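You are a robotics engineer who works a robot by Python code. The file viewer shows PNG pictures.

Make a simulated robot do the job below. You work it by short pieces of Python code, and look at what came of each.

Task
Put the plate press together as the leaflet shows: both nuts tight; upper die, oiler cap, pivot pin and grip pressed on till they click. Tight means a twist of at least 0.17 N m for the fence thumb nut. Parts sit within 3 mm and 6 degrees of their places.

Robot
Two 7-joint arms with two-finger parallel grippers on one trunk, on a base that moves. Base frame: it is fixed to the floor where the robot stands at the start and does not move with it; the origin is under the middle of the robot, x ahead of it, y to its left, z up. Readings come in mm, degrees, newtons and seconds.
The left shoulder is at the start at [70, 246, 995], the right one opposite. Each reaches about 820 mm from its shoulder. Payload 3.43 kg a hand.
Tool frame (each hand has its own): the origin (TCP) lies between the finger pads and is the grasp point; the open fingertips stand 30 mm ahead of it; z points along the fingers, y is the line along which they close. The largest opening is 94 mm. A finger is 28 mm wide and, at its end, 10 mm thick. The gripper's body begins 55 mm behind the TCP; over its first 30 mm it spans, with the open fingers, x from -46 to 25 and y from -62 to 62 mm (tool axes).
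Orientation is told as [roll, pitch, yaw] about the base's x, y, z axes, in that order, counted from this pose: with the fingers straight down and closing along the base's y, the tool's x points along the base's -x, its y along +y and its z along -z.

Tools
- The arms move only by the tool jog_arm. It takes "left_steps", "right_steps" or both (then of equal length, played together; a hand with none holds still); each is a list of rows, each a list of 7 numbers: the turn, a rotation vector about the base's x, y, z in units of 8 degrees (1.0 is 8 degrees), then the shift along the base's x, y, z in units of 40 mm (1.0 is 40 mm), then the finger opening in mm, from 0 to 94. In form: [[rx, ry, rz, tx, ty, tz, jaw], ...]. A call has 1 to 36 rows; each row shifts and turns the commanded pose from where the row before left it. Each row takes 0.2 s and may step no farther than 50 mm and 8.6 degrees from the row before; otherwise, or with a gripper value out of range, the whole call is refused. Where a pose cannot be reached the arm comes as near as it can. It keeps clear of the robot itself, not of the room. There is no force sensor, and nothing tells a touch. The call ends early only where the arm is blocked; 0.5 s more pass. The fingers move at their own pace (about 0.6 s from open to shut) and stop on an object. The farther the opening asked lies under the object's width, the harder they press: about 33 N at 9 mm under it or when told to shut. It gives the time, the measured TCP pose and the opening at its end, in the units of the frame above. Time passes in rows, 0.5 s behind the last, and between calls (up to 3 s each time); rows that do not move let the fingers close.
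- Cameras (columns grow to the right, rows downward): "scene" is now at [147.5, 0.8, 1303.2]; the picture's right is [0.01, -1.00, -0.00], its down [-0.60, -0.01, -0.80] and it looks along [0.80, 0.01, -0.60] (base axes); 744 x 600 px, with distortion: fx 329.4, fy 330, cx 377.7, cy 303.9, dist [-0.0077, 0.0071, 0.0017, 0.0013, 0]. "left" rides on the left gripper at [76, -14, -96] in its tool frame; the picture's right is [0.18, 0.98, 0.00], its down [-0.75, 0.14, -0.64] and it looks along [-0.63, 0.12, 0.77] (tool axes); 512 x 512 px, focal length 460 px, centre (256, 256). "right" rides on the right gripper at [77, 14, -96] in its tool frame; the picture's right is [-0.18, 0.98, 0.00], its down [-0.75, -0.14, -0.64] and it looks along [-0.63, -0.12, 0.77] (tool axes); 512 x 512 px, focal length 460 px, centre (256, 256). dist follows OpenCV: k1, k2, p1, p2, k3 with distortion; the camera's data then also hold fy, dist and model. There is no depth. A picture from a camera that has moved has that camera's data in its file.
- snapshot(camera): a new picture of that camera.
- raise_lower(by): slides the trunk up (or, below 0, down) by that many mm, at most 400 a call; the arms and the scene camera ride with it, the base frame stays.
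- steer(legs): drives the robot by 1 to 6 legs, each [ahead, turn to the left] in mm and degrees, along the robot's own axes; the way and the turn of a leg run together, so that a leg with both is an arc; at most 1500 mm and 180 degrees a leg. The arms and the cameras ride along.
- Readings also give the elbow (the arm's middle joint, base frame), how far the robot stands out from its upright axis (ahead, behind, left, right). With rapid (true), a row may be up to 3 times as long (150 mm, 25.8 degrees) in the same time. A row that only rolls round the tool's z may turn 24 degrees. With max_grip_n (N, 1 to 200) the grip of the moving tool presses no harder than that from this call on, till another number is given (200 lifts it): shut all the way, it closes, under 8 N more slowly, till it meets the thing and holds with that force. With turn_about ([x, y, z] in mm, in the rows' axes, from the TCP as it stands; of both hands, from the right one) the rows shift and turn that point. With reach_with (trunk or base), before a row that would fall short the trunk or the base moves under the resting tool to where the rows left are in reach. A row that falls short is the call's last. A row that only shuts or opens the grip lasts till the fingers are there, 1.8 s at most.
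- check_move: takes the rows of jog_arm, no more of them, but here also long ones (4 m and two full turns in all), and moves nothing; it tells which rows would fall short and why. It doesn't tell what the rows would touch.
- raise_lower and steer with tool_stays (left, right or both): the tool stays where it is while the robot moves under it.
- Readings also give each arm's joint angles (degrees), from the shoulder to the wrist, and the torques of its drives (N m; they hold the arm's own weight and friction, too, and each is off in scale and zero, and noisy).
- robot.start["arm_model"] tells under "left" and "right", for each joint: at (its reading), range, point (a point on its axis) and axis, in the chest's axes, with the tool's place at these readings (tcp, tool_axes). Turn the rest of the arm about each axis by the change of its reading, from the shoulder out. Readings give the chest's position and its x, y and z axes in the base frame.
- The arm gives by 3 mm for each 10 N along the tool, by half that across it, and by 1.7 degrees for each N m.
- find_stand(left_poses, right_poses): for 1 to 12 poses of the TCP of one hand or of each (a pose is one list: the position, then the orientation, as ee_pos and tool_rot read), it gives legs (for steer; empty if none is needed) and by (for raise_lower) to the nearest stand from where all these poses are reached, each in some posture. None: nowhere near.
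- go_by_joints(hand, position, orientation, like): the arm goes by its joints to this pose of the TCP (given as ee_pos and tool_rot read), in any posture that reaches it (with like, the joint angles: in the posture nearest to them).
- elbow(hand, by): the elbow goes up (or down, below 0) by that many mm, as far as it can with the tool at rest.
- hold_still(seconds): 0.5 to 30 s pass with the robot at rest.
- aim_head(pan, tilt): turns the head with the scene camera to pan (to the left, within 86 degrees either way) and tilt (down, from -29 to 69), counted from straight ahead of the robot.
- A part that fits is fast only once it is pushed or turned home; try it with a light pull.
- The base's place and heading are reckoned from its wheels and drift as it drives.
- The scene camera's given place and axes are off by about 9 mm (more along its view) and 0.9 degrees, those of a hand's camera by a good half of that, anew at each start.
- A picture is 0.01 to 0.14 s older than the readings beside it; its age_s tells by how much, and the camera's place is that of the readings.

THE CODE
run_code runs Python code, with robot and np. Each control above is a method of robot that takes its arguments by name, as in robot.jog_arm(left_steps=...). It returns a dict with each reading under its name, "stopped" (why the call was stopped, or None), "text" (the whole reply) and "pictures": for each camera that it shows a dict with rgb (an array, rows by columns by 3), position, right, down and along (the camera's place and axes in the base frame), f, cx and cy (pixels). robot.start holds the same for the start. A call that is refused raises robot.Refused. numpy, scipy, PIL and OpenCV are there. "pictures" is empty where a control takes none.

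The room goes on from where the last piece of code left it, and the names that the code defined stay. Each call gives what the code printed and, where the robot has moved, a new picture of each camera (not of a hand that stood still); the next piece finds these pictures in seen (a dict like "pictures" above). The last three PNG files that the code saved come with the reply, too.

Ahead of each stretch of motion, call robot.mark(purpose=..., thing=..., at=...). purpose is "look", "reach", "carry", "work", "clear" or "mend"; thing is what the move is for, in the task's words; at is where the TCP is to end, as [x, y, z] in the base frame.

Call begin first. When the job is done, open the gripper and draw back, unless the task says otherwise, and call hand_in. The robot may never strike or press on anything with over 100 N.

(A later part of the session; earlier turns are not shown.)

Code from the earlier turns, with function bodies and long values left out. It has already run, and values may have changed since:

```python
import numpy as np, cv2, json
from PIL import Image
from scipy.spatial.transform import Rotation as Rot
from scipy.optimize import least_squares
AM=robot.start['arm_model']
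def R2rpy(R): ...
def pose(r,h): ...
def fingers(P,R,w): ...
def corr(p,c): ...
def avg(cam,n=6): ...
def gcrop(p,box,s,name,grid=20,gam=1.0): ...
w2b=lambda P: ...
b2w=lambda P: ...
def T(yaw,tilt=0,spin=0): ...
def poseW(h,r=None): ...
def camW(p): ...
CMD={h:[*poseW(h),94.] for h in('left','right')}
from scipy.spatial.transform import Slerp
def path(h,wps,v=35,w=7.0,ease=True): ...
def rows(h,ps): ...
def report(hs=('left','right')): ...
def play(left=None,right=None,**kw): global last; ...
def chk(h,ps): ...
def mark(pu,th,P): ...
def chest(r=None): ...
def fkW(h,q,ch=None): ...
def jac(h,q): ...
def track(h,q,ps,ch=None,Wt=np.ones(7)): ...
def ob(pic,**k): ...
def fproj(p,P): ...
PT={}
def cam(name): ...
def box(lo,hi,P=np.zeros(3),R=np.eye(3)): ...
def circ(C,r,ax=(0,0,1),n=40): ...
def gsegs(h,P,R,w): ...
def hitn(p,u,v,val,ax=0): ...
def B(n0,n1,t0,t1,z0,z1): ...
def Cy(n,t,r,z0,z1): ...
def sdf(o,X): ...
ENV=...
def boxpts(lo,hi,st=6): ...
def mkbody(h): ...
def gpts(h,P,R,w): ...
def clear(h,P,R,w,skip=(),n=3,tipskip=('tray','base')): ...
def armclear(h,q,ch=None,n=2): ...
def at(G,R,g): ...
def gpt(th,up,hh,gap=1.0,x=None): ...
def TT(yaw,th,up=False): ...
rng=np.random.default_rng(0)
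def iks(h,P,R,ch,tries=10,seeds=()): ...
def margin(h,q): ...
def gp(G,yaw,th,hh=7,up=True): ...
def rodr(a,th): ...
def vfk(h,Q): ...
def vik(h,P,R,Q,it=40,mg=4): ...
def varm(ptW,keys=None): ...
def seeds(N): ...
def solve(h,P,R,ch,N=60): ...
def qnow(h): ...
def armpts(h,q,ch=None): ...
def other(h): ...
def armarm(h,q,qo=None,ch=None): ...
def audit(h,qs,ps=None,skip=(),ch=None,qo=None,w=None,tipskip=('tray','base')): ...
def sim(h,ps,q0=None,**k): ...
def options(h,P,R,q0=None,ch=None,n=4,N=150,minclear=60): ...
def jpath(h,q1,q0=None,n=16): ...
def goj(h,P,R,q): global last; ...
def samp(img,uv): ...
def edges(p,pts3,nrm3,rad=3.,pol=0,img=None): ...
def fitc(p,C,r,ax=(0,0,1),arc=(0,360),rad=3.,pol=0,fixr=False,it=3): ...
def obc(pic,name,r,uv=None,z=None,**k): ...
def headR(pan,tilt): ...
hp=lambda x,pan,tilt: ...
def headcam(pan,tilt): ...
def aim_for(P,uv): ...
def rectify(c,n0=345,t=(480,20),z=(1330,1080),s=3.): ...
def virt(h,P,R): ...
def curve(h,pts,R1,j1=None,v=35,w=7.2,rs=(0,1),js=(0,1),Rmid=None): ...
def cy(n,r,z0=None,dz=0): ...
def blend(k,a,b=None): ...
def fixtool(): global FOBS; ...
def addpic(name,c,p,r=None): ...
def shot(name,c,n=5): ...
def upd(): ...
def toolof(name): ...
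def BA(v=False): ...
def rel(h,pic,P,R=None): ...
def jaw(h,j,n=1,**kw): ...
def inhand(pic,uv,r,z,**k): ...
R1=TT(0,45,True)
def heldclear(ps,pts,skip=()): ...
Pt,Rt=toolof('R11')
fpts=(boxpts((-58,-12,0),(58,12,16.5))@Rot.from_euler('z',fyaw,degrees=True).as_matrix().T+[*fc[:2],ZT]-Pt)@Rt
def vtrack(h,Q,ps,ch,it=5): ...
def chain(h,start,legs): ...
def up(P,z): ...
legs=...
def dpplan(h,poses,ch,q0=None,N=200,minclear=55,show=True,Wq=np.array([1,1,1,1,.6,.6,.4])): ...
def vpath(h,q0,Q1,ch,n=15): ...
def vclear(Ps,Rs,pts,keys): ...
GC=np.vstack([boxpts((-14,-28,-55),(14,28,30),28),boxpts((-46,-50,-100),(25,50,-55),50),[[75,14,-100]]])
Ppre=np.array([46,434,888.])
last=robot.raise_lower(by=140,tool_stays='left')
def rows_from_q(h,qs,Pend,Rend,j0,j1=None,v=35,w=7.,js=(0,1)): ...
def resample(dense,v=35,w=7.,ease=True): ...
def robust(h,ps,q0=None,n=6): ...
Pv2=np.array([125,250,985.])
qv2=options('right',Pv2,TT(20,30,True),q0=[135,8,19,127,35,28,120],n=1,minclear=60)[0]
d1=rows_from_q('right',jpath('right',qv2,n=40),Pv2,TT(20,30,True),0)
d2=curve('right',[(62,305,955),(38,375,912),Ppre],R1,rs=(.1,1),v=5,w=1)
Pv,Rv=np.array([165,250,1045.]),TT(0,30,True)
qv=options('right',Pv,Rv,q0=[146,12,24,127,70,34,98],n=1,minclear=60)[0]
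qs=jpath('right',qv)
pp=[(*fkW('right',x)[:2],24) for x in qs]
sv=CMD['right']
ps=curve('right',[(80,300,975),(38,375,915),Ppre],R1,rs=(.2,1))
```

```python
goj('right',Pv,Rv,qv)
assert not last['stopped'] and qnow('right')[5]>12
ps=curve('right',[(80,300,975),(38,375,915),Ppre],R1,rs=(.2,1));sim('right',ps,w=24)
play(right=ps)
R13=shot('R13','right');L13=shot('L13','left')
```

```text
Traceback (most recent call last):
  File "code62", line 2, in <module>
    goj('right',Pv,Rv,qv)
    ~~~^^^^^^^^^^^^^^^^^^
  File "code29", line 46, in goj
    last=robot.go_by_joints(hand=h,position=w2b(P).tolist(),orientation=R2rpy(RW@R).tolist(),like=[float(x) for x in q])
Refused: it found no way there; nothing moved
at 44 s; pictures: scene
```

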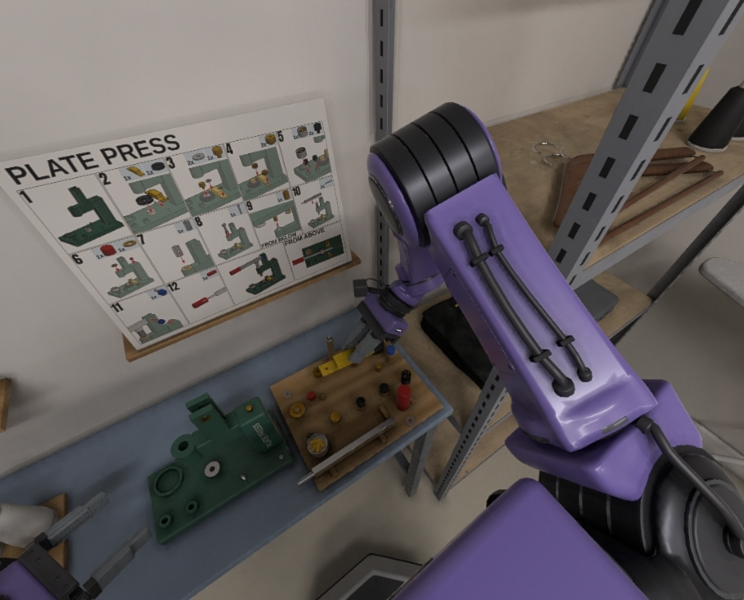

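```python
def rowspace_path(h,q,Pg,qw,stop,n=200,kp=1.):
    qs=[q.copy()];c,M=chest()
    for i in range(n):
        t,R,J=jac(h,q);nv=np.linalg.svd(J)[2][-1]
        dw=np.clip((qw-q[4:])/np.abs(qw-q[4:]).max(),-1,1)*1.5
        frac=1.5/np.abs(qw-q[4:]).max();v=(M.T@(Pg-c)-t)/1000*min(1,frac*kp)
        A=np.vstack([J[:3],np.eye(7)[4:],nv]);b=np.r_[v,np.radians(dw),0]
        Wt=np.array([30,30,30,.3,3,.3,30]);dq=np.degrees(np.linalg.solve((A.T*Wt**2)@A+1e-2*np.eye(7),(A.T*Wt**2)@b))
        q=q+dq;qs.append(q.copy())
        if stop(q):break
    return qs
best=None
for Pg,qw in(((120,260,985),(80,45,85)),((120,260,985),(95,45,70)),((100,280,985),(60,50,100)),((140,260,1000),(70,45,95))):
    qs=rowspace_path('right',qnow('right'),np.array(Pg,float),np.array(qw,float),lambda q:q[5]>qw[1]-3);Pe,Re,_=fkW('right',qs[-1])
    d1=rows_from_q('right',qs,Pe,Re,0);sv=CMD['right'];CMD['right']=list(d1[-1]);d2=curve('right',[(60,315,950),(38,378,912),Ppre],R1,rs=(0,1),v=5,w=1);CMD['right']=sv
    ps=resample(d1+d2);print(Pg,qw,np.round(qs[-1]),Re[:,2].round(2).tolist(),len(ps));sim('right',ps,w=24);heldclear(ps,fpts);robust('right',ps,n=3)
    print('   fence tilt',[int(np.degrees(np.arccos(np.clip((p[1]@Rt.T)[2,2],-1,1)))) for p in ps])
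```

```text
(120, 260, 985) (80, 45, 85) [179. -75.  51. 124.  82.  42.  84.] [0.87, -0.4, -0.27] 39
 UNREACHED 381.1 [9, 10, 11, 12, 13, 14, 15, 16, 17, 18, 19, 20, 21, 22, 23, 24, 25, 26, 27]
 arm [(49, 'topshelf', 0), (109, 'ledge', 0), (124, 'leaf', 0)] grip [(35.0, 'lever*', 36), (53.7, 'studF*', 38), (58.9, 'bench*', 38), (64.3, 'col*', 30)] arms 103 jmargin -15 end q [95, -12, 46, 111, 12, 97, 115]
 held [(12.3, 'col', 31), (17.1, 'studF', 38), (32.8, 'base', 38), (33.2, 'lever', 35)]
   [89, -7, 50, 111, 5, 103, 107] err 383.5 step 53 (49, 'topshelf')
   [100, -17, 43, 111, 19, 91, 123] err 379.6 step 53 (49, 'topshelf')
   [105, -22, 41, 111, 25, 86, 128] err 383.5 step 53 (49, 'topshelf')
   fence tilt [6, 13, 20, 27, 33, 40, 47, 53, 60, 66, 73, 79, 81, 76, 72, 69, 75, 75, 71, 71, 70, 72, 75, 79, 82, 77, 71, 64, 58, 52, 45, 39, 32, 26, 19, 12, 6, 2, 0]
(120, 260, 985) (95, 45, 70) [178. -76.  50. 120.  96.  43.  69.] [0.83, -0.49, -0.26] 34
 UNREACHED 394.0 [9, 10, 11, 12, 13, 14, 15, 16, 17, 18, 19, 20, 21]
 arm [(49, 'topshelf', 0), (111, 'ledge', 0), (126, 'leaf', 0)] grip [(35.2, 'lever*', 31), (53.7, 'studF*', 33), (58.9, 'bench*', 33), (61.4, 'col', 17)] arms 103 jmargin -5 end q [94, -11, 47, 111, 11, 98, 114]
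 held [(13.8, 'col', 26), (17.1, 'studF', 33), (32.8, 'base', 33), (33.3, 'lever', 30)]
   [86, -4, 52, 111, 0, 106, 103] err 361.5 step 59 (49, 'topshelf')
   [104, -21, 42, 111, 24, 87, 127] err 396.9 step 59 (49, 'topshelf')
   [93, -11, 47, 111, 11, 98, 113] err 371.4 step 59 (49, 'topshelf')
   fence tilt [6, 13, 19, 26, 32, 39, 45, 52, 58, 65, 71, 77, 77, 75, 75, 75, 78, 81, 83, 83, 77, 70, 64, 58, 51, 45, 38, 32, 25, 19, 12, 6, 2, 0]
(100, 280, 985) (60, 50, 100) [181. -71.  58. 130.  62.  48.  99.] [0.92, -0.22, -0.32] 41
 UNREACHED 387.0 [10, 11, 12, 13, 14, 15, 16, 17, 18, 19, 20, 21, 22, 23, 24, 25, 26, 27, 28, 29, 30, 31, 32, 33, 34, 35, 36, 37]
 arm [(49, 'topshelf', 0), (107, 'ledge', 0), (122, 'leaf', 0)] grip [(35.0, 'lever*', 37), (53.7, 'studF*', 40), (58.9, 'bench*', 40), (63.6, 'cup*', 32)] arms 103 jmargin -15 end q [103, -20, 42, 111, 23, 87, 127]
 held [(10.7, 'col', 32), (17.1, 'studF', 40), (32.8, 'base', 40), (33.5, 'lever', 37)]
   [104, -21, 42, 111, 24, 86, 128] err 388.4 step 53 (49, 'topshelf')
   [104, -22, 42, 111, 24, 86, 128] err 366.5 step 49 (49, 'topshelf')
   [102, -20, 42, 111, 22, 88, 125] err 365.9 step 50 (49, 'topshelf')
   fence tilt [6, 13, 20, 27, 33, 40, 47, 53, 59, 66, 72, 78, 83, 78, 79, 82, 77, 73, 72, 76, 73, 72, 73, 74, 76, 77, 78, 72, 66, 60, 54, 48, 42, 36, 30, 24, 18, 12, 5, 1, 0]
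(140, 260, 1000) (70, 45, 95) [ 154. -187.   -0.  125.   72.   43.   94.] [0.75, 0.66, -0.02] 55
 UNREACHED 536.3 [9, 10, 11, 12, 13, 14, 15, 16, 17, 18, 19, 20, 21, 22, 23, 24, 25, 26, 27, 28, 29, 30, 31, 32, 33, 34, 35, 36, 37, 38, 39, 40, 41, 42, 43, 44]
 arm [(49, 'topshelf', 0), (108, 'ledge', 0), (122, 'leaf', 0)] grip [(30.0, 'lever*', 49), (53.7, 'studF*', 54), (53.8, 'col*', 41), (54.5, 'lever', 26)] arms -45 jmargin -18 end q [111, -28, 39, 111, -104, -78, 0]
 held [(15.5, 'col', 52), (17.1, 'studF', 54), (31.1, 'base', 50), (32.4, 'lever', 47)]
   [161, -66, 50, 111, -99, -32, 12] err 532.7 step 51 (49, 'topshelf')
   [129, -47, 38, 111, -100, -57, 6] err 477.7 step 50 (49, 'topshelf')
   [192, -21, 48, 131, -88, -10, -37] err 489.7 step 50 (49, 'topshelf')
   fence tilt [6, 13, 20, 27, 34, 40, 47, 54, 60, 66, 73, 79, 85, 90, 95, 101, 106, 111, 116, 121, 125, 129, 131, 134, 136, 137, 138, 138, 137, 135, 132, 129, 125, 121, 116, 111, 105, 100, 94, 88, 82, 76, 70, 64, 57, 51, 45, 38, 32, 25, 19, 13, 6, 2, 0]
at 44 s; pictures: none, as the robot has not moved
```

```python
def track(h,q,ps,ch=None,Wt=np.ones(7),lim=3):
    c,M=ch or chest();q=np.array(q,float);rg=np.array(AM[h]['range']);out=[]
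    for p in ps:
        P=M.T@(p[0]-c);R=M.T@p[1]
        for it in range(14):
            t,Rt,J=jac(h,q);e=np.r_[(P-t)/1000,Rot.from_matrix(R@Rt.T).as_rotvec()]
            if np.linalg.norm(e)<2e-4:break
            w=Wt.copy()
            for k in range(3):
                Jw=J*w;dq=np.degrees(w*(Jw.T@np.linalg.solve(Jw@Jw.T+2e-5*np.eye(6),e)))
                bad=((q+dq>rg[:,1]-lim)&(dq>0))|((q+dq<rg[:,0]+lim)&(dq<0))
                if not bad.any():break
                w[bad]=0
            q=np.clip(q+dq*min(1,5/(np.abs(dq).max()+1e-9)),rg[:,0],rg[:,1])
        out.append((q.copy(),np.linalg.norm(e[:3])*1000,np.degrees(np.linalg.norm(e[3:]))))
    return out
res=[]
for via,Rm in (([(130,270,1000),(50,380,950)],[TT(43,0,True),TT(0,0,True)]),([(110,270,1000),(40,380,950)],[TT(43,-10,True),TT(0,0,True)]),([(110,290,990),(40,400,940)],[TT(40,0,True),TT(-30,15,True)]),([(100,290,990),(40,400,940)],[TT(20,-5,True)]),([(70,330,990),(35,430,950)],[TT(20,-5,True)])):
  for rs in((0,1),(.15,1)):
    ps=curve('right',via+[Ppre],R1,rs=rs,Rmid=Rm);o=track('right',qnow('right'),ps);Q=np.array([a[0] for a in o]);print(via,rs,len(ps),'err',round(max(a[1] for a in o),1),'min|q6|',int(np.abs(Q[:,5]).min()),'step',int(np.abs(np.diff(Q,axis=0)).max()))
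    audit('right',list(Q),ps,w=24);heldclear(ps,fpts)
```

```text
[(130, 270, 1000), (50, 380, 950)] (0, 1) 22 err 94.2 min|q6| 2 step 40
 arm [(58, 'topshelf', 0), (114, 'ledge', 0), (116, 'clevis', 16)] grip [(44.7, 'lever*', 19), (45.8, 'col*', 9), (52.1, 'clevis', 16), (53.7, 'studF*', 21)] arms 103 jmargin 3 end q [103, -20, 42, 111, 22, 88, 126]
 held [(14.0, 'col', 10), (17.1, 'studF', 21), (32.8, 'base', 21), (47.0, 'arm', 17)]
[(130, 270, 1000), (50, 380, 950)] (0.15, 1) 24 err 103.9 min|q6| 3 step 58
 arm [(63, 'topshelf', 0), (101, 'clevis', 17), (109, 'ledge', 0)] grip [(44.6, 'lever*', 21), (45.3, 'clevis', 17), (48.8, 'col*', 9), (53.7, 'studF*', 23)] arms 103 jmargin 4 end q [102, -19, 43, 111, 22, 89, 125]
 held [(12.1, 'col', 8), (17.1, 'studF', 23), (32.8, 'base', 23), (42.1, 'oiler', 6)]
[(110, 270, 1000), (40, 380, 950)] (0, 1) 23 err 95.3 min|q6| 1 step 41
 arm [(56, 'topshelf', 0), (115, 'ledge', 0), (122, 'clevis', 17)] grip [(44.8, 'lever*', 20), (53.7, 'studF*', 22), (55.4, 'clevis', 16), (58.9, 'bench*', 22)] arms 103 jmargin 3 end q [103, -20, 42, 111, 22, 88, 126]
 held [(17.1, 'studF', 22), (17.5, 'col', 20), (32.8, 'base', 22), (41.8, 'lever', 15)]
[(110, 270, 1000), (40, 380, 950)] (0.15, 1) 25 err 106.2 min|q6| 3 step 53
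 arm [(62, 'topshelf', 0), (107, 'clevis', 18), (115, 'ledge', 0)] grip [(43.0, 'clevis', 11), (44.6, 'lever*', 22), (53.7, 'studF*', 24), (58.9, 'bench*', 24)] arms 103 jmargin 3 end q [102, -20, 42, 111, 22, 88, 126]
 held [(17.1, 'studF', 24), (17.8, 'col', 22), (32.8, 'base', 24), (36.1, 'lever', 17)]
[(110, 290, 990), (40, 400, 940)] (0, 1) 26 err 92.5 min|q6| 0 step 57
 arm [(56, 'topshelf', 0), (113, 'clevis', 16), (114, 'ledge', 0)] grip [(41.2, 'col*', 12), (46.2, 'lever*', 24), (53.7, 'studF*', 25), (58.9, 'bench*', 25)] arms 103 jmargin 3 end q [102, -20, 42, 111, 22, 88, 126]
 held [(14.4, 'col', 14), (17.1, 'studF', 25), (32.8, 'base', 25), (44.1, 'arm', 21)]
[(110, 290, 990), (40, 400, 940)] (0.15, 1) 28 err 97.3 min|q6| 2 step 54
 arm [(65, 'topshelf', 0), (112, 'clevis', 18), (112, 'ledge', 0)] grip [(46.3, 'lever*', 25), (48.0, 'col*', 12), (53.7, 'studF*', 27), (58.9, 'bench*', 27)] arms 103 jmargin 3 end q [102, -19, 43, 111, 22, 89, 125]
 held [(12.0, 'col', 12), (17.1, 'studF', 27), (32.8, 'base', 27), (42.3, 'lever', 20)]
[(100, 290, 990), (40, 400, 940)] (0, 1) 20 err 101.2 min|q6| 0 step 56
 arm [(58, 'topshelf', 0), (117, 'ledge', 0), (119, 'clevis', 13)] grip [(43.0, 'clevis', 12), (46.4, 'lever*', 18), (53.7, 'studF*', 19), (55.9, 'col*', 8)] arms 103 jmargin 3 end q [103, -20, 42, 111, 22, 88, 126]
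 held [(17.1, 'studF', 19), (18.9, 'col', 8), (32.8, 'base', 19), (44.1, 'arm', 15)]
[(100, 290, 990), (40, 400, 940)] (0.15, 1) 22 err 93.2 min|q6| 2 step 53
 arm [(64, 'topshelf', 0), (115, 'ledge', 0), (126, 'clevis', 10)] grip [(31.9, 'clevis', 13), (46.4, 'lever*', 20), (53.7, 'studF*', 21), (54.9, 'col*', 9)] arms 103 jmargin 3 end q [102, -20, 42, 111, 22, 88, 126]
 held [(12.4, 'col', 8), (17.1, 'studF', 21), (32.8, 'base', 21), (46.0, 'oiler', 7)]
[(70, 330, 990), (35, 430, 950)] (0, 1) 20 err 114.3 min|q6| 0 step 54
 arm [(58, 'topshelf', 0), (120, 'ledge', 0), (130, 'clevis', 13)] grip [(33.0, 'clevis', 12), (46.8, 'lever*', 19), (53.7, 'studF*', 19), (58.9, 'bench*', 19)] arms 103 jmargin 3 end q [103, -20, 42, 111, 22, 88, 126]
 held [(17.1, 'studF', 19), (19.6, 'col', 19), (32.8, 'base', 19), (39.7, 'arm', 16)]
[(70, 330, 990), (35, 430, 950)] (0.15, 1) 22 err 111.1 min|q6| 4 step 52
 arm [(63, 'topshelf', 0), (119, 'ledge', 0), (130, 'clevis', 10)] grip [(19.5, 'clevis', 13), (46.8, 'lever*', 21), (53.7, 'studF*', 21), (58.6, 'col*', 9)] arms 103 jmargin 3 end q [103, -20, 42, 111, 22, 88, 126]
 held [(17.1, 'studF', 21), (17.6, 'col', 8), (32.8, 'base', 21), (43.1, 'arm', 18)]
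at 44 s; pictures: none, as the robot has not moved
```

```python
def vtrack2(h,q0,PS,RS,ch=None,it=4,W=None):
    c,M=ch or chest();N,K=PS.shape[:2];Q=np.tile(q0,(N,1)) if np.ndim(q0)==1 else q0.copy();rg=np.array(AM[h]['range']);lo=rg[:,0]+3;hi=rg[:,1]-3;QQ=[];EE=[];PP=[]
    for k in range(K):
        P=(PS[:,k]-c)@M;R=M.T@RS[:,k]
        for i in range(it):
            t,Rt_,pt,J=vfk(h,Q);e=np.concatenate([(P-t)/1000,.25*Rot.from_matrix(R@Rt_.transpose(0,2,1)).as_rotvec()],1);w=np.ones_like(Q) if W is None else W.copy()
            for j in range(2):
                Jw=J*w[:,None,:];dq=np.degrees(w*np.einsum('nji,nj->ni',Jw,np.linalg.solve(Jw@Jw.transpose(0,2,1)+4e-6*np.eye(6),e[...,None])[...,0]))
                w=np.where(((Q+dq<lo)&(dq<0))|((Q+dq>hi)&(dq>0)),0,w)
            Q=np.clip(Q+dq*np.minimum(1,6/(np.abs(dq).max(1,keepdims=True)+1e-9)),lo-3,hi+3)
        t,Rt_,pt,J=vfk(h,Q);QQ.append(Q);EE.append(np.linalg.norm(P-t,axis=1));PP.append(pt@M.T+c)
    return np.stack(QQ,1),np.stack(EE,1),np.stack(PP,1)
def padded(L):
    K=max(len(p) for p in L);L=[p+[p[-1]]*(K-len(p)) for p in L]
    return np.array([[x[0] for x in p] for p in L]),np.array([[x[1] for x in p] for p in L])
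def score(h,L,pts,keys,q0=None):
    PS,RS=padded(L);q0=qnow(h) if q0 is None else q0;QQ,EE,PP=vtrack2(h,q0,PS,RS);rg=np.array(AM[h]['range'])
    mg=np.minimum(QQ-rg[:,0],rg[:,1]-QQ).min((1,2));st=np.abs(np.diff(np.concatenate([np.tile(q0,(len(L),1,1)),QQ],1),axis=1)).max((1,2))
    ca=varm(PP.reshape(-1,7,3),['post','topshelf','pole','ledge','clevis']).reshape(len(L),-1).min(1);cg=vclear(PS,RS,pts,keys)
    return dict(err=EE.max(1),mg=mg,step=st,arm=ca,grip=cg,n=np.array([len(p) for p in L]),q=QQ[:,-1],QQ=QQ)
L=[];par=[]
for i in range(500):
    via=[(rng.uniform(90,220),rng.uniform(180,300),rng.uniform(930,1060)),(rng.uniform(20,50),rng.uniform(330,400),rng.uniform(900,980))]
    Rm=[Rot.from_rotvec(np.radians([rng.uniform(-25,45),rng.uniform(-45,25),0])).as_matrix()@TT(rng.uniform(0,80),0,True)];rs=(rng.uniform(0,.3)*rng.integers(2),rng.uniform(.5,1))
    L.append(curve('right',via+[Ppre],R1,rs=rs,Rmid=Rm));par.append((via,Rm,rs))
sc=score('right',L,np.vstack([GC,fpts[::15]]),['col','arm','clevis','lever','cup','ram','ledge','ldie','studF','grip'])
J=sc['n']+50*(sc['err']>1.5)+np.maximum(0,sc['step']-14)+np.maximum(0,10-sc['mg'])+np.maximum(0,45-sc['arm'])*.5+np.maximum(0,14-sc['grip'])
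for i in np.argsort(J)[:6]:print(i,round(J[i]),{k:np.round(v[i]).astype(int).tolist() for k,v in sc.items() if k!='QQ'})
i=J.argmin();print(np.round(sc['QQ'][i][:len(L[i])]).astype(int))
```

```text
490 30 {'err': 0, 'mg': 3, 'step': 16, 'arm': 63, 'grip': 18, 'n': 21, 'q': [102, -20, 42, 111, 22, 88, 126]}
46 34 {'err': 0, 'mg': 3, 'step': 18, 'arm': 48, 'grip': 18, 'n': 23, 'q': [102, -19, 43, 111, 22, 89, 125]}
249 35 {'err': 0, 'mg': 3, 'step': 18, 'arm': 58, 'grip': 16, 'n': 24, 'q': [102, -19, 43, 111, 22, 89, 125]}
58 35 {'err': 0, 'mg': 3, 'step': 16, 'arm': 63, 'grip': 15, 'n': 26, 'q': [103, -20, 42, 111, 22, 88, 126]}
31 35 {'err': 0, 'mg': 3, 'step': 21, 'arm': 46, 'grip': 18, 'n': 21, 'q': [102, -20, 42, 111, 22, 88, 125]}
143 35 {'err': 0, 'mg': 3, 'step': 16, 'arm': 55, 'grip': 18, 'n': 26, 'q': [103, -20, 42, 111, 22, 88, 126]}
[[125  -8 -22 105  98 -76  50]
 [124 -14 -22 105  96 -72  57]
 [124 -19 -21 104  94 -69  65]
 [127 -19 -16 103  83 -61  75]
 [129 -20 -11 103  71 -56  88]
 [130 -20  -6 102  58 -53 102]
 [131 -20  -1 101  46 -52 119]
 [131 -20   4 100  36 -54 134]
 [135 -20   7 107  38 -44 133]
 [139 -20  11 114  40 -33 132]
 [141 -19  15 119  42 -23 131]
 [142 -18  20 124  44 -11 130]
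 [142 -16  25 127  45   2 128]
 [140 -14  30 129  44  15 129]
 [137 -14  33 130  41  26 132]
 [134 -17  36 129  39  37 136]
 [130 -20  38 126  37  48 138]
 [122 -20  40 123  34  62 134]
 [112 -20  42 118  29  77 131]
 [106 -20  42 114  24  86 128]
 [102 -20  42 111  22  88 126]]
at 44 s; pictures: none, as the robot has not moved
```

```python
ps=L[i];print([np.round(p[0]).astype(int).tolist() for p in ps[::2]]);sim('right',ps,w=24);heldclear(ps,fpts);robust('right',ps,n=5)
t=robot.check_move(right_steps=rows('right',ps))['text'];print(t)
if t.startswith('every row'):
    play(right=ps)
    R13=shot('R13','right');L13=shot('L13','left')
```

```text
[[165, 165, 975], [168, 193, 958], [158, 221, 955], [136, 250, 953], [107, 278, 952], [78, 306, 950], [56, 334, 948], [48, 362, 945], [47, 389, 930], [46, 417, 905], [46, 434, 888]]
 arm [(62, 'topshelf', 0), (79, 'ledge', 3), (91, 'leaf', 4)] grip [(42.4, 'lever*', 18), (53.7, 'studF*', 20), (58.9, 'bench*', 20), (61.5, 'ram*', 2)] arms 103 jmargin 3 end q [102, -20, 43, 111, 22, 88, 125]
 held [(11.8, 'col', 18), (17.1, 'studF', 20), (27.3, 'cup', 8), (32.8, 'base', 20)]
   [102, -19, 43, 111, 22, 89, 125] err 0.1 step 15 (62, 'topshelf')
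   [101, -19, 43, 111, 21, 89, 124] err 0.1 step 16 (62, 'topshelf')
   [101, -18, 43, 111, 21, 90, 124] err 0.0 step 15 (62, 'topshelf')
   [101, -19, 43, 111, 21, 89, 124] err 0.1 step 15 (62, 'topshelf')
   [102, -19, 43, 111, 22, 88, 125] err 0.1 step 15 (62, 'topshelf')
right hand would fall short: row 19 (row 19: the arm would meet the robot's body; short by 18.0 mm and 7.0 degrees; another posture of the arm reaches the last pose; with reach_with the robot looks for a place from which the rows are in reach)
at 44 s; pictures: scene
```

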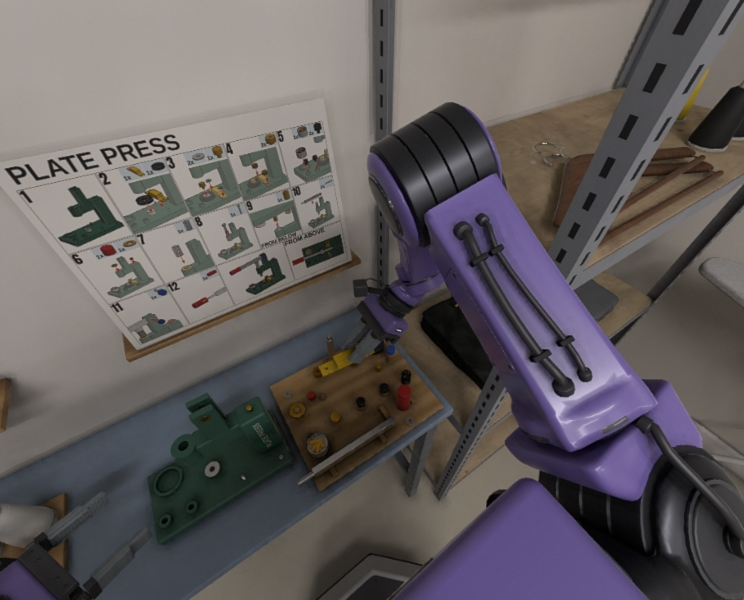

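```python
psA=L[i][:15];qA=sc['QQ'][i][14];print(psA[-1][0],np.round(qA));chk('right',psA)
for Pp in(np.array([46,434,888.]),np.array([40,436,900.])):
    o2=options('right',Pp,R1,q0=[82,0,54,112,-3,108,98],n=1)
    qs=jpath('right',o2[0],qA);audit('right',qs,w=24);pp=[(*fkW('right',x)[:2],24) for x in qs];heldclear(pp,fpts);print([np.round(p[0]).astype(int).tolist() for p in pp[::3]])
psA=L[i][:17];qA=sc['QQ'][i][16];print(psA[-1][0],np.round(qA));chk('right',psA)
for Pp in(np.array([46,434,888.]),np.array([40,436,900.])):
    o2=options('right',Pp,R1,q0=[82,0,54,112,-3,108,98],n=1)
    qs=jpath('right',o2[0],qA);audit('right',qs,w=24);pp=[(*fkW('right',x)[:2],24) for x in qs];heldclear(pp,fpts);print([np.round(p[0]).astype(int).tolist() for p in pp[::3]])
```

```text
[ 47.7 361.5 944.5] [137. -14.  33. 130.  41.  26. 132.]
every row is in reach
0 [81, -1, 55, 111, -6, 109, 97] cost 2 clear 143 mg 22 elbow [  43.  175. 1191.]
 arm [(142, 'clevis', 2), (144, 'post', 15), (148, 'topshelf', 15)] grip [(46.8, 'lever*', 15), (53.7, 'studF*', 15), (58.5, 'col*', 5), (58.9, 'bench*', 15)] arms 86 jmargin 9 end q [81, -1, 55, 111, -6, 109, 97]
 held [(17.1, 'studF', 15), (19.5, 'col', 15), (31.7, 'boss', 10), (32.8, 'base', 15)]
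[[48, 362, 945], [48, 399, 928], [48, 430, 919], [50, 448, 913], [51, 450, 904], [46, 434, 888]]
0 [82, -1, 56, 113, -6, 112, 95] cost 3 clear 145 mg 22 elbow [  44.  176. 1195.]
 arm [(143, 'clevis', 1), (145, 'post', 15), (148, 'topshelf', 15)] grip [(53.8, 'lever*', 15), (60.9, 'col*', 4), (64.9, 'clevis', 2), (66.4, 'studF*', 15)] arms 87 jmargin 9 end q [82, -1, 56, 113, -6, 112, 95]
 held [(22.6, 'col', 1), (28.5, 'boss', 11), (29.0, 'studF', 15), (30.2, 'arm', 11)]
[[48, 362, 945], [46, 399, 929], [45, 431, 922], [46, 449, 919], [46, 451, 913], [40, 436, 900]]
[ 46.7 389.3 929.8] [130. -20.  38. 126.  37.  48. 138.]
every row is in reach
0 [81, -1, 54, 111, -5, 109, 97] cost 2 clear 143 mg 21 elbow [  44.  177. 1193.]
 arm [(143, 'clevis', 14), (145, 'post', 15), (149, 'topshelf', 15)] grip [(46.8, 'lever*', 15), (53.7, 'studF*', 15), (58.9, 'bench*', 15), (62.2, 'col*', 0)] arms 84 jmargin 3 end q [81, -1, 54, 111, -5, 109, 97]
 held [(14.9, 'col', 0), (17.1, 'studF', 15), (31.7, 'boss', 10), (32.8, 'base', 15)]
[[47, 389, 930], [42, 421, 923], [40, 444, 919], [43, 454, 914], [46, 451, 904], [46, 434, 888]]
0 [81, 0, 57, 113, -7, 113, 94] cost 5 clear 143 mg 22 elbow [  44.  173. 1190.]
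 arm [(143, 'post', 15), (147, 'topshelf', 15), (148, 'clevis', 14)] grip [(53.8, 'lever*', 15), (62.2, 'col*', 0), (66.4, 'studF*', 15), (70.9, 'bench*', 15)] arms 83 jmargin 3 end q [81, 0, 57, 113, -7, 113, 94]
 held [(14.9, 'col', 0), (29.0, 'studF', 15), (29.9, 'boss', 11), (31.7, 'arm', 11)]
[[47, 389, 930], [39, 423, 924], [36, 447, 923], [37, 458, 921], [40, 454, 914], [40, 436, 900]]
at 44 s; pictures: scene
```

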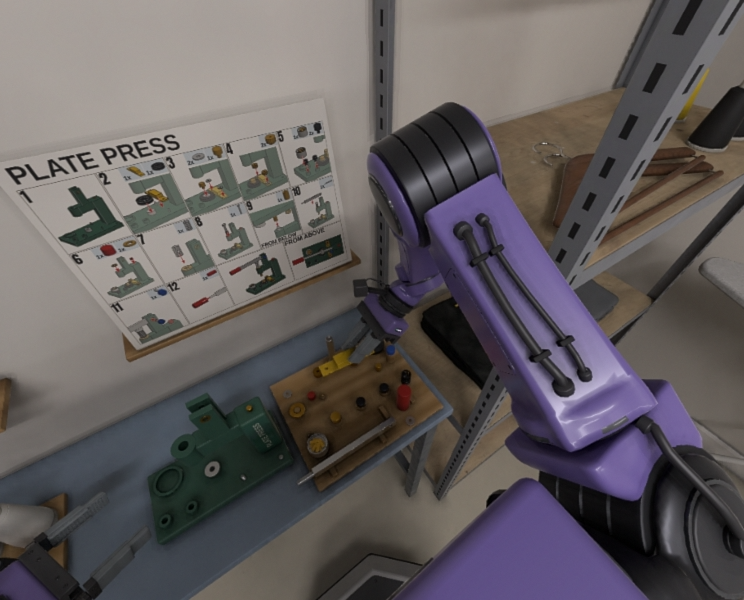

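```python
psA=L[i][:15]
play(right=psA)
Ppre=np.array([46,434,890.])
o2=options('right',Ppre,R1,q0=[82,0,54,112,-3,108,98],n=1)
qs=jpath('right',o2[0]);a,g=audit('right',qs,w=24);pp=[(*fkW('right',x)[:2],24) for x in qs];heldclear(pp,fpts)
if np.abs(qnow('right')-sc['QQ'][i][14]).max()<22 and g>25:
    try:
        goj('right',Ppre,R1,o2[0]);R13=shot('R13','right');L13=shot('L13','left')
    except robot.Refused as e: print(e)
```

```text
["right joints allow a turn about the tool's z of: [120.0, -280.0]", 'stopped in row 1 (right hand): the arm was blocked; the commanded pose is now the measured one']
STOPPED stopped in row 1 (right hand): the arm was blocked; the commanded pose is now the measured one
right P [160.5 151.7 985.5] err [ 112.8 -209.8   41. ] rot err [ 19.3 -12.1  59.9] jaw 23.1 elbow [ -25.8   14.8 1408.4] q [132.4, 26.5, -5.0, 104.5, 56.0, -53.8, 52.8]
0 [79, 1, 56, 111, -8, 111, 94] cost 5 clear 142 mg 23 elbow [  42.  168. 1183.]
 arm [(12, 'post', 0), (15, 'topshelf', 0), (68, 'col', 9)] grip [(-8.4, 'col*', 11), (-5.4, 'seat*', 8), (-4.8, 'col', 9), (-0.8, 'bench*', 9)] arms 103 jmargin 24 end q [79, 1, 56, 111, -8, 111, 94]
 held [(-14.0, 'bench', 8), (-11.4, 'base', 12), (-8.6, 'col', 12), (-7.1, 'tray', 7)]
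at 46 s; pictures: scene
```

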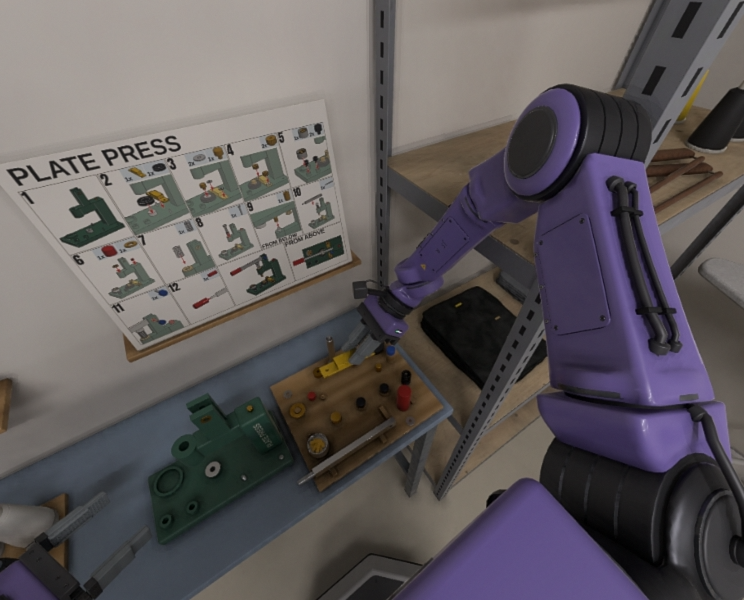

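```python
CMD['right']=[*poseW('right'),0];print(last['chest position'],last['robot x, y, heading'],last['right_joint torques'])
_play=play
def play(*a,**k):
    r=_play(*a,**k)
    if r['stopped']:
        for h in CMD: CMD[h]=[*poseW(h),CMD[h][2]]
    return r
def okq(Q): return (Q[:,1]>-10)|(Q[:,0]>125)
KEY=[('right','fence place',gp((146,450,835),0,45)),('right','fence pre',(np.array([46,434,890.]),R1)),('right','ring pick',gp((251,56,817),-10,50)),('right','ring place',gp((162,495,830),0,52)),
('right','nutF+',gp((116,450,837),35,55)),('right','nutF-',gp((116,450,837),-35,55)),('right','washerB',gp((33,101,813),10,50)),('right','ldie',gp((123,240,828),0,50)),('right','rear120',gp((208,450,840),118,55)),('right','rear138',gp((208,450,840),138,55)),
('left','nutA',gp((251,221,820),-25,60)),('left','rear95',gp((208,450,840),-92,60)),('left','rear135',gp((208,450,840),-135,58)),
('left','lever',gp((47,300,835),0,0)),('left','leverP',gp((162,590,1032),0,0)),('right','pinP',gp((135,438,1032),0,90)),('right','pin',gp((192,43,850),0,0)),('right','grip',gp((72,93,865),0,0)),('right','cupP',gp((193,575,840),0,30)),('right','peg2P',gp((122,590,845),0,0)),('right','udie',gp((162,495,890),0,85))]
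cands=[(-320,530,0),(-320,530,-15),(-320,530,12),(-370,500,0),(-370,530,-15)]
for h,n,(P,R) in KEY:
    s=''
    for cn,ct,hd in cands:
        s+=' |'
        for z in(1020,1130,1254):
            Q,pt,cl=solve(h,P,R,(np.array([cn,ct,z*1.]),Rot.from_euler('z',hd,degrees=True).as_matrix()),40);m=okq(Q) if len(Q) else []
            s+=('%3d/%-3d'%(min(cl[m].max(),99),min(99,varm(pt[m],['post','topshelf']).min())) if np.any(m) else '   -   ')
    print('%1s %-11s'%(h[0],n),s)
```

```text
[677.1, 567.3, 1254.4] [674.0, 567.9, -30.3] [10.65, -3.08, 3.97, -2.29, 0.4, -0.67, -0.04]
r fence place  | 91/99  91/99  91/99  | 91/99  91/99  91/99  |   -    91/99  91/99  | 91/99  91/99  91/99  | 91/99  91/99  91/99 
r fence pre    |   -      -    99/86  | 99/82  99/83  99/95  |   -      -    99/89  | 99/84  99/82  99/90  | 99/86  99/91  99/99 
r ring pick    | 99/1   99/0   99/8   | 99/3   99/7   99/27  | 99/15  99/9   99/11  | 99/-12 99/-11 99/5   | 99/16  99/24  99/52 
r ring place   | 95/99  95/99  95/99  | 95/99  95/99  95/99  | 95/99  95/99  95/99  | 95/99  95/99  95/99  | 95/99  95/99  95/99 
r nutF+        |   -    99/22  99/48  | 99/30  99/39  99/86  |   -      -    99/47  | 99/13  99/24  99/51  | 99/56  99/64  99/91 
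r nutF-        | 99/99  99/99  99/99  | 99/99  99/99  99/99  | 99/99  99/99  99/99  | 99/99  99/99  99/99  | 99/99  99/99  99/99 
r washerB      |   -    74/46  74/7   | 74/74  74/56  74/27  |   -    74/58  74/10  |   -    74/40  74/2   | 74/72  74/66  73/46 
r ldie         |   -      -    99/9   | 99/62  99/34  99/30  |   -      -    99/10  |   -    74/6   99/8   | 99/76  99/62  99/59 
r rear120      | 12/99  12/99  12/99  | 12/99  12/99    -    | 12/99  12/99  12/99  | 12/99  12/99    -    |   -      -      -   
r rear138      |  6/99   5/99    -    |   -      -      -    | 11/99  11/99   1/99  |   -      -      -    |   -      -      -   
l nutA         |   -      -      -    | 10/99  14/99    -    |   -      -      -    |   -      -      -    | 15/99  18/99    -   
l rear95       | 67/99  64/99  63/99  | 67/99  60/99  47/99  | 66/99  58/99  67/99  | 67/99  67/99  67/99  | 55/99  67/99  66/99 
l rear135      | 13/99    -      -    | 13/99  13/99  13/99  |   -      -      -    |   -      -      -    | 13/99  13/99    -   
l lever        |   -      -      -    | 70/99  43/99  50/99  |   -      -      -    |   -      -      -    | 76/99  57/99  53/99 
l leverP       | 99/99  99/99  99/99  | 99/99  99/99  99/99  | 99/99  99/99  99/99  | 99/99  99/99  99/99  | 99/99  99/99  99/99 
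r pinP         |   -      -    99/89  | 99/86  99/86  99/96  |   -      -    99/87  | 99/89  99/86  99/90  | 99/90  99/93  99/99 
r pin          | 42/4   42/5   42/21  | 42/30  42/32  42/56  | 42/6   42/6   42/18  | 42/3   42/5   42/27  | 42/82  42/86    -   
r grip         | 99/4   99/4   99/1   | 99/6   99/6   99/9   | 99/19  99/19  99/10  | 99/-9  99/-9  99/-8  | 99/19  99/18  99/26 
r cupP         | 58/99  58/99  53/99  | 58/99  42/99    -    | 58/99  58/99  58/99  | 58/99  45/99  58/99  |   -      -      -   
r peg2P        | 68/99  68/99  49/99  |   -      -      -    | 73/99  73/99  72/99  | 57/99  35/99  37/99  |   -      -      -   
r udie         | 79/99  79/99  79/99  | 79/99  79/99  79/99  |   -    79/99  79/99  | 79/99  79/99  79/99  | 79/99  79/99  79/99
at 46 s; pictures: none, as the robot has not moved
```

```python
Ptr=np.array([150,300,1120.]);Rtr=CMD['right'][1]
o=options('right',Ptr,Rtr,q0=[150,0,0,110,55,-70,70],n=2,minclear=90)
qs=jpath('right',o[0]);audit('right',qs,w=24);pp=[(*fkW('right',x)[:2],24) for x in qs];heldclear(pp,fpts);print([armclear('right',x,n=1)[0] for x in qs[:6]])
mark('mend','right arm, away from the shelf',Ptr)
try: goj('right',Ptr,Rtr,o[0])
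except robot.Refused as e: print(e)
```

```text
0 [154, 7, 6, 117, 68, -52, 70] cost 40 clear 97 mg 16 elbow [ -85.  113. 1500.]
1 [154, -15, -5, 117, 96, -74, 66] cost 87 clear 132 mg 7 elbow [ -92.  219. 1493.]
 arm [(12, 'post', 0), (15, 'topshelf', 0), (102, 'ledge', 0)] grip [(73.7, 'ram*', 0), (81.1, 'ledge', 5), (89.3, 'topshelf', 0), (99.0, 'base*', 0)] arms 308 jmargin 16 end q [154, 7, 6, 117, 68, -52, 70]
 held [(48.3, 'clevis', 15), (77.4, 'col', 6), (79.5, 'oiler', 8), (80.4, 'ram', 0)]
[(12, 'post'), (16, 'post'), (21, 'post'), (25, 'post'), (30, 'post'), (35, 'post')]
right P [ 150.   299.7 1120. ] err [-0.  -0.3  0. ] rot err [ 0.   0.1 -0. ] jaw 23.1 elbow [ -85.3  109.6 1501.9] q [153.6, 7.8, 6.8, 116.6, 66.3, -51.7, 70.4]
at 47 s; pictures: scene, right
```

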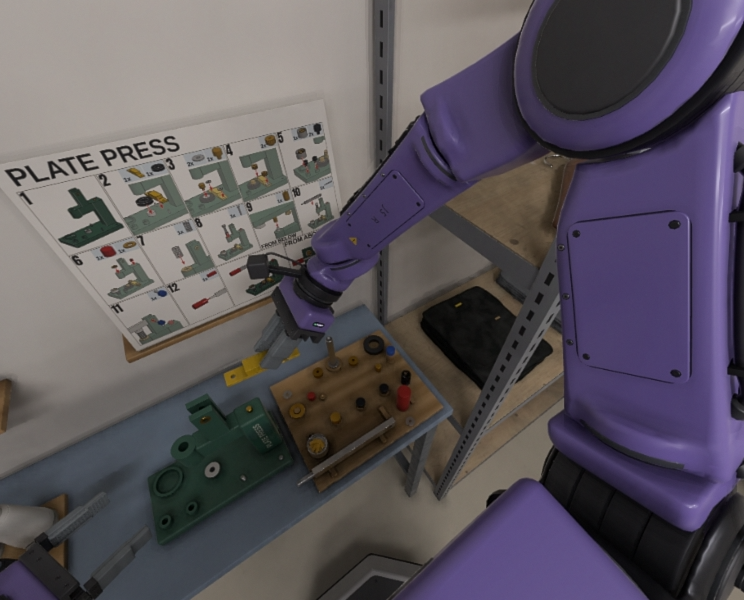

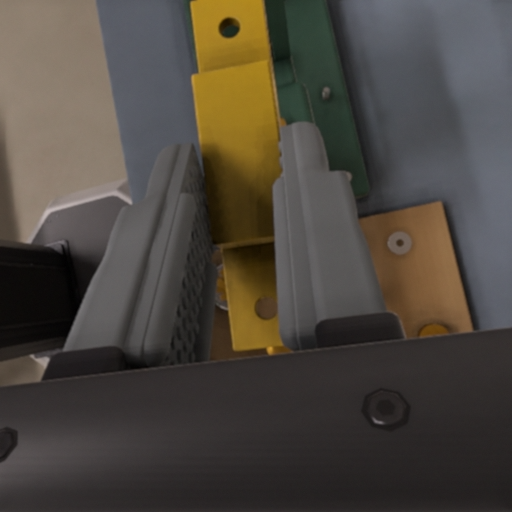

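```python
R14=shot('R14','right')
c0,M0=chest();hd0=np.degrees(np.arctan2(M0[1,0],M0[0,0]));print(c0,hd0)
Plt,Rlt=np.array([45,535,1000.]),TT(-52,70,True)
ol=options('left',Plt,Rlt,n=2);audit('left',jpath('left',ol[0]))
def drive(legs,x=None):
    x=np.array([c0[0],c0[1],hd0]);out=[x.copy()]
    for d,a in legs:
        for k in range(12):
            m=np.radians(x[2]+a/24);x=x+[d/12*np.cos(m),d/12*np.sin(m),a/12];out.append(x.copy())
    return np.array(out)
mk=lambda p:[[-150,0],[0,p[0]],[p[1],0],[105,-8-hd0-p[0]]]
sD=least_squares(lambda p:drive(mk(p))[-1][:2]-[-315,555],[55,150]);legs=mk(sD.x);print(np.round(legs,1),drive(legs)[-1])
ENV['table']=B(-1500,-835,100,2200,0,960)
worst={}
for x in drive(legs):
    ch=(np.array([x[0],x[1],c0[2]]),Rot.from_euler('z',x[2],degrees=True).as_matrix())
    for h,q,w in(('left',ol[0],94),('right',qnow('right'),24)):
        P,R,_=fkW(h,q,ch);Lc=armclear(h,q,ch,3)+clear(h,P,R,w)
        if h=='right': Lc+=[(float(sdf(o_,fpts@R.T+P).min()),k+'-held') for k,o_ in ENV.items()]
        for d,k in Lc:
            if d<worst.get((h,k),999):worst[(h,k)]=d
print(sorted([(round(v),k) for k,v in worst.items()])[:8]);print('rear',drive(legs)[:,0].min()-275)
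```

```text
[-316.1  384.8 1254.5] 1.4732587416490042
no solution
Traceback (most recent call last):
  File "code71", line 5, in <module>
    ol=options('left',Plt,Rlt,n=2);audit('left',jpath('left',ol[0]))
                                                             ~~^^^
IndexError: list index out of range
at 47 s; pictures: none, as the robot has not moved
```

```python
def drive(legs,x=None):
    x=np.array([c0[0],c0[1],hd0]);out=[x.copy()]
    for d,a in legs:
        for k in range(12):
            m=np.radians(x[2]+a/24);x=x+[d/12*np.cos(m),d/12*np.sin(m),a/12];out.append(x.copy())
    return np.array(out)
mk=lambda p:[[-150,0],[0,p[0]],[p[1],0],[105,-8-hd0-p[0]]]
sD=least_squares(lambda p:drive(mk(p))[-1][:2]-[-315,555],[55,150]);legs=mk(sD.x);print(np.round(legs,1),drive(legs)[-1])
ENV['table']=B(-1500,-835,100,2200,0,960)
def sweep(ql):
  worst={}
  for x in drive(legs):
    ch=(np.array([x[0],x[1],c0[2]]),Rot.from_euler('z',x[2],degrees=True).as_matrix())
    for h,q,w in(('left',ql,94),('right',qnow('right'),24)):
        P,R,_=fkW(h,q,ch);Lc=armclear(h,q,ch,3)+clear(h,P,R,w)
        if h=='right': Lc+=[(float(sdf(o_,fpts@R.T+P).min()),k+'-held') for k,o_ in ENV.items()]
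        for d,k in Lc:
            if d<worst.get((h,k),999):worst[(h,k)]=d
  print(sorted([(round(v),k) for k,v in worst.items()])[:6],'end left',np.round(fkW('left',ql,ch)[0]))
for Plt,Rlt in((np.array([55,545,950.]),TT(-55,60,True)),(np.array([75,560,950.]),TT(-58,62,True))):
    ol=options('left',Plt,Rlt,n=1)
    if ol: audit('left',jpath('left',ol[0]));sweep(ol[0])
```

```text
[[-150.     0. ]
 [   0.    62. ]
 [ 143.3    0. ]
 [ 105.   -71.5]] [-315.  555.   -8.]
0 [114, 68, 17, 134, 117, -20, -41] cost 108 clear 190 mg 10 elbow [-140.  900. 1277.]
 arm [(78, 'tpins', 0), (91, 'pole', 0), (121, 'ttray', 0)] grip [(51.2, 'boss*', 14), (60.1, 'tpins', 0), (60.8, 'arm*', 15), (71.6, 'sock2*', 0)] arms 234 jmargin 10 end q [114, 68, 17, 134, 117, -20, -41]
[(33, ('right', 'clevis-held')), (37, ('right', 'clevis*')), (51, ('left', 'boss*')), (60, ('left', 'arm*')), (63, ('left', 'tpins*')), (77, ('right', 'clevis'))] end left [ 78. 652. 950.]
0 [99, 77, 37, 128, 62, -8, 2] cost 57 clear 160 mg 15 elbow [-176.  913. 1244.]
 arm [(78, 'tpins', 0), (91, 'pole', 0), (121, 'ttray', 0)] grip [(50.6, 'boss*', 15), (60.1, 'tpins', 0), (63.6, 'arm*', 15), (71.6, 'sock2*', 0)] arms 241 jmargin 16 end q [99, 77, 37, 128, 62, -8, 2]
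[(33, ('right', 'clevis-held')), (37, ('right', 'clevis*')), (50, ('left', 'boss*')), (60, ('left', 'pole*')), (63, ('left', 'arm*')), (64, ('left', 'tpins*'))] end left [100. 663. 950.]
at 47 s; pictures: none, as the robot has not moved
```

```python
Plt,Rlt=np.array([65,555,950.]),TT(-57,62,True)
ps=curve('left',[Plt],Rlt);sim('left',ps);chk('left',ps)
mark('mend','base, away from the shelf',[131,395,1120])
play(left=ps);sweep(qnow('left'))
assert not last['stopped']
last=robot.steer(legs=[[round(float(a),1),round(float(b),1)] for a,b in legs]);print(last['text'])
c1,M1=chest();print(c1,np.degrees(np.arctan2(M1[1,0],M1[0,0])))
for h in CMD: CMD[h]=[*poseW(h),CMD[h][2]]
report()
```

```text
arm [(96, 'tpins', 0), (115, 'pole', 0), (137, 'ttray', 0)] grip [(52.1, 'boss*', 3), (62.9, 'arm*', 3), (80.3, 'sock2*', 0), (82.9, 'tpins', 0)] arms 239 jmargin 14 end q [79, 81, 56, 130, 66, -4, -8]
every row is in reach
["left joints allow a turn about the tool's z of: [300.0, -200.0]"]
left P [ 65.7 554.8 950. ] err [ 0.7 -0.2  0. ] rot err [ 0.1 -0.2 -0. ] jaw 93.8 elbow [-197.6  917.8 1226.4] q [78.9, 81.2, 56.5, 130.2, 67.6, -3.6, -9.3]
[(33, ('right', 'clevis-held')), (36, ('right', 'clevis*')), (51, ('left', 'boss*')), (62, ('left', 'arm*')), (63, ('left', 'tpins*')), (72, ('left', 'pole*'))] end left [ 89. 659. 950.]
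time: 56.7
left_ee_pos: [1162.6, 584.0, 949.5]
left_tool_rot: [-0.1, 62.0, 81.8]
left_grip_width: 93.8
left_joint angles: [78.7, 81.0, 56.7, 130.1, 67.8, -3.6, -9.3]
left_joint torques: [7.35, 1.78, 5.95, 3.45, -0.01, -0.85, 0.09]
left_elbow: [1207.2, 1025.8, 1223.3]
right_ee_pos: [1058.2, 336.6, 1120.6]
right_tool_rot: [0.0, 44.2, -135.5]
right_grip_width: 23.1
right_joint angles: [153.5, 7.9, 6.8, 116.5, 66.1, -51.7, 70.6]
right_joint torques: [9.94, -0.48, 3.17, -3.62, 0.46, -0.23, -0.03]
right_elbow: [756.9, 346.9, 1497.6]
trunk travel left (down, up): [-835.0, 5.0]
robot x, y, heading: [764.7, 709.1, -39.8]
stands out: [509.0, 272.0, 600.0, 337.0]
chest position: [764.5, 708.1, 1254.9]
chest axes: [[0.7678, -0.6407, 0.0005], [0.6407, 0.7678, -0.0005], [0.0, 0.0007, 1.0]]
head pan, tilt: [-34.7, 48.9]
[-314.9  550.8 1254.9] -8.143717899615162
left P [ 89.  654.4 949.5] err [0. 0. 0.] rot err [0. 0. 0.] jaw 93.8 elbow [-105.2 1053.7 1223.3] q [78.7, 81.0, 56.7, 130.1, 67.8, -3.6, -9.3]
right P [ 130.2  389.1 1120.6] err [0. 0. 0.] rot err [0. 0. 0.] jaw 23.1 elbow [-131.6  239.5 1497.6] q [153.5, 7.9, 6.8, 116.5, 66.1, -51.7, 70.6]
at 57 s; pictures: scene, right, left
```

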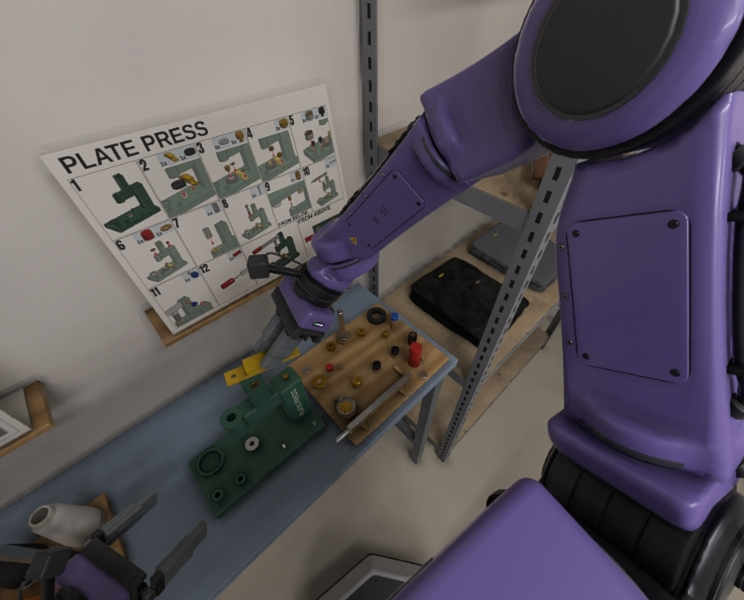

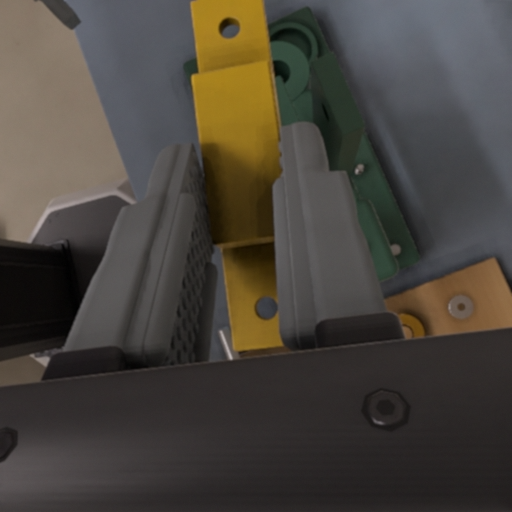

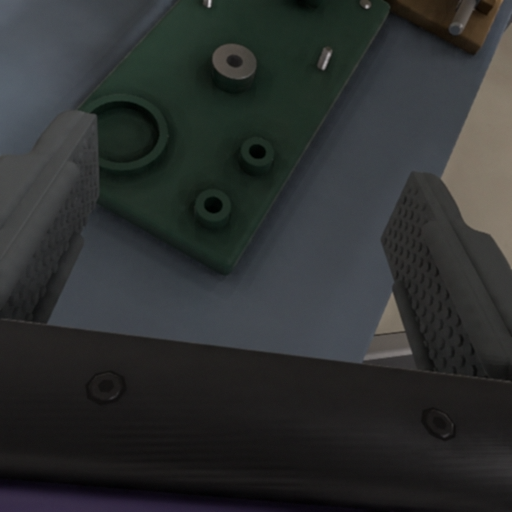

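```python
TMP={'S15':('scene',avg('scene',8)),'L15':('left',avg('left')),'R15':('right',avg('right'))}
for k,(c,p) in TMP.items(): addpic(k,c,p)
def showpts(pic,names,box,s,name='a.png',gam=.75):
    c=cam(pic);im=gcrop(c,box,s,None,20,gam)
    for n in names:
        u=(fproj(c,PT[n])[0]-box[:2]+.5)*s-.5
        if np.abs(u).max()<5000: cv2.drawMarker(im,tuple(int(round(x)) for x in u),(255,0,255),cv2.MARKER_CROSS,9,1);cv2.putText(im,n,(int(u[0])+6,int(u[1])-6),0,.4,(255,255,255),1)
    if name:Image.fromarray(im).save(name)
    return im
showpts('S15',['anvil','sock1','sock2','cupring','nutA','nutB','seat','cap','washerA','peg1','peg2','ldie','oiler','ring'],(180,295,440,520),5)
showpts('L15',['anvil','sock1','sock2','cupring','studF','studFb','studRb','bolt'],(70,0,400,250),3.5,'b.png')
showpts('R15',['washerA','studR','studRb'],(290,100,512,340),4,'c.png')
```

```text
at 57 s; pictures: a.png, b.png, c.png
```

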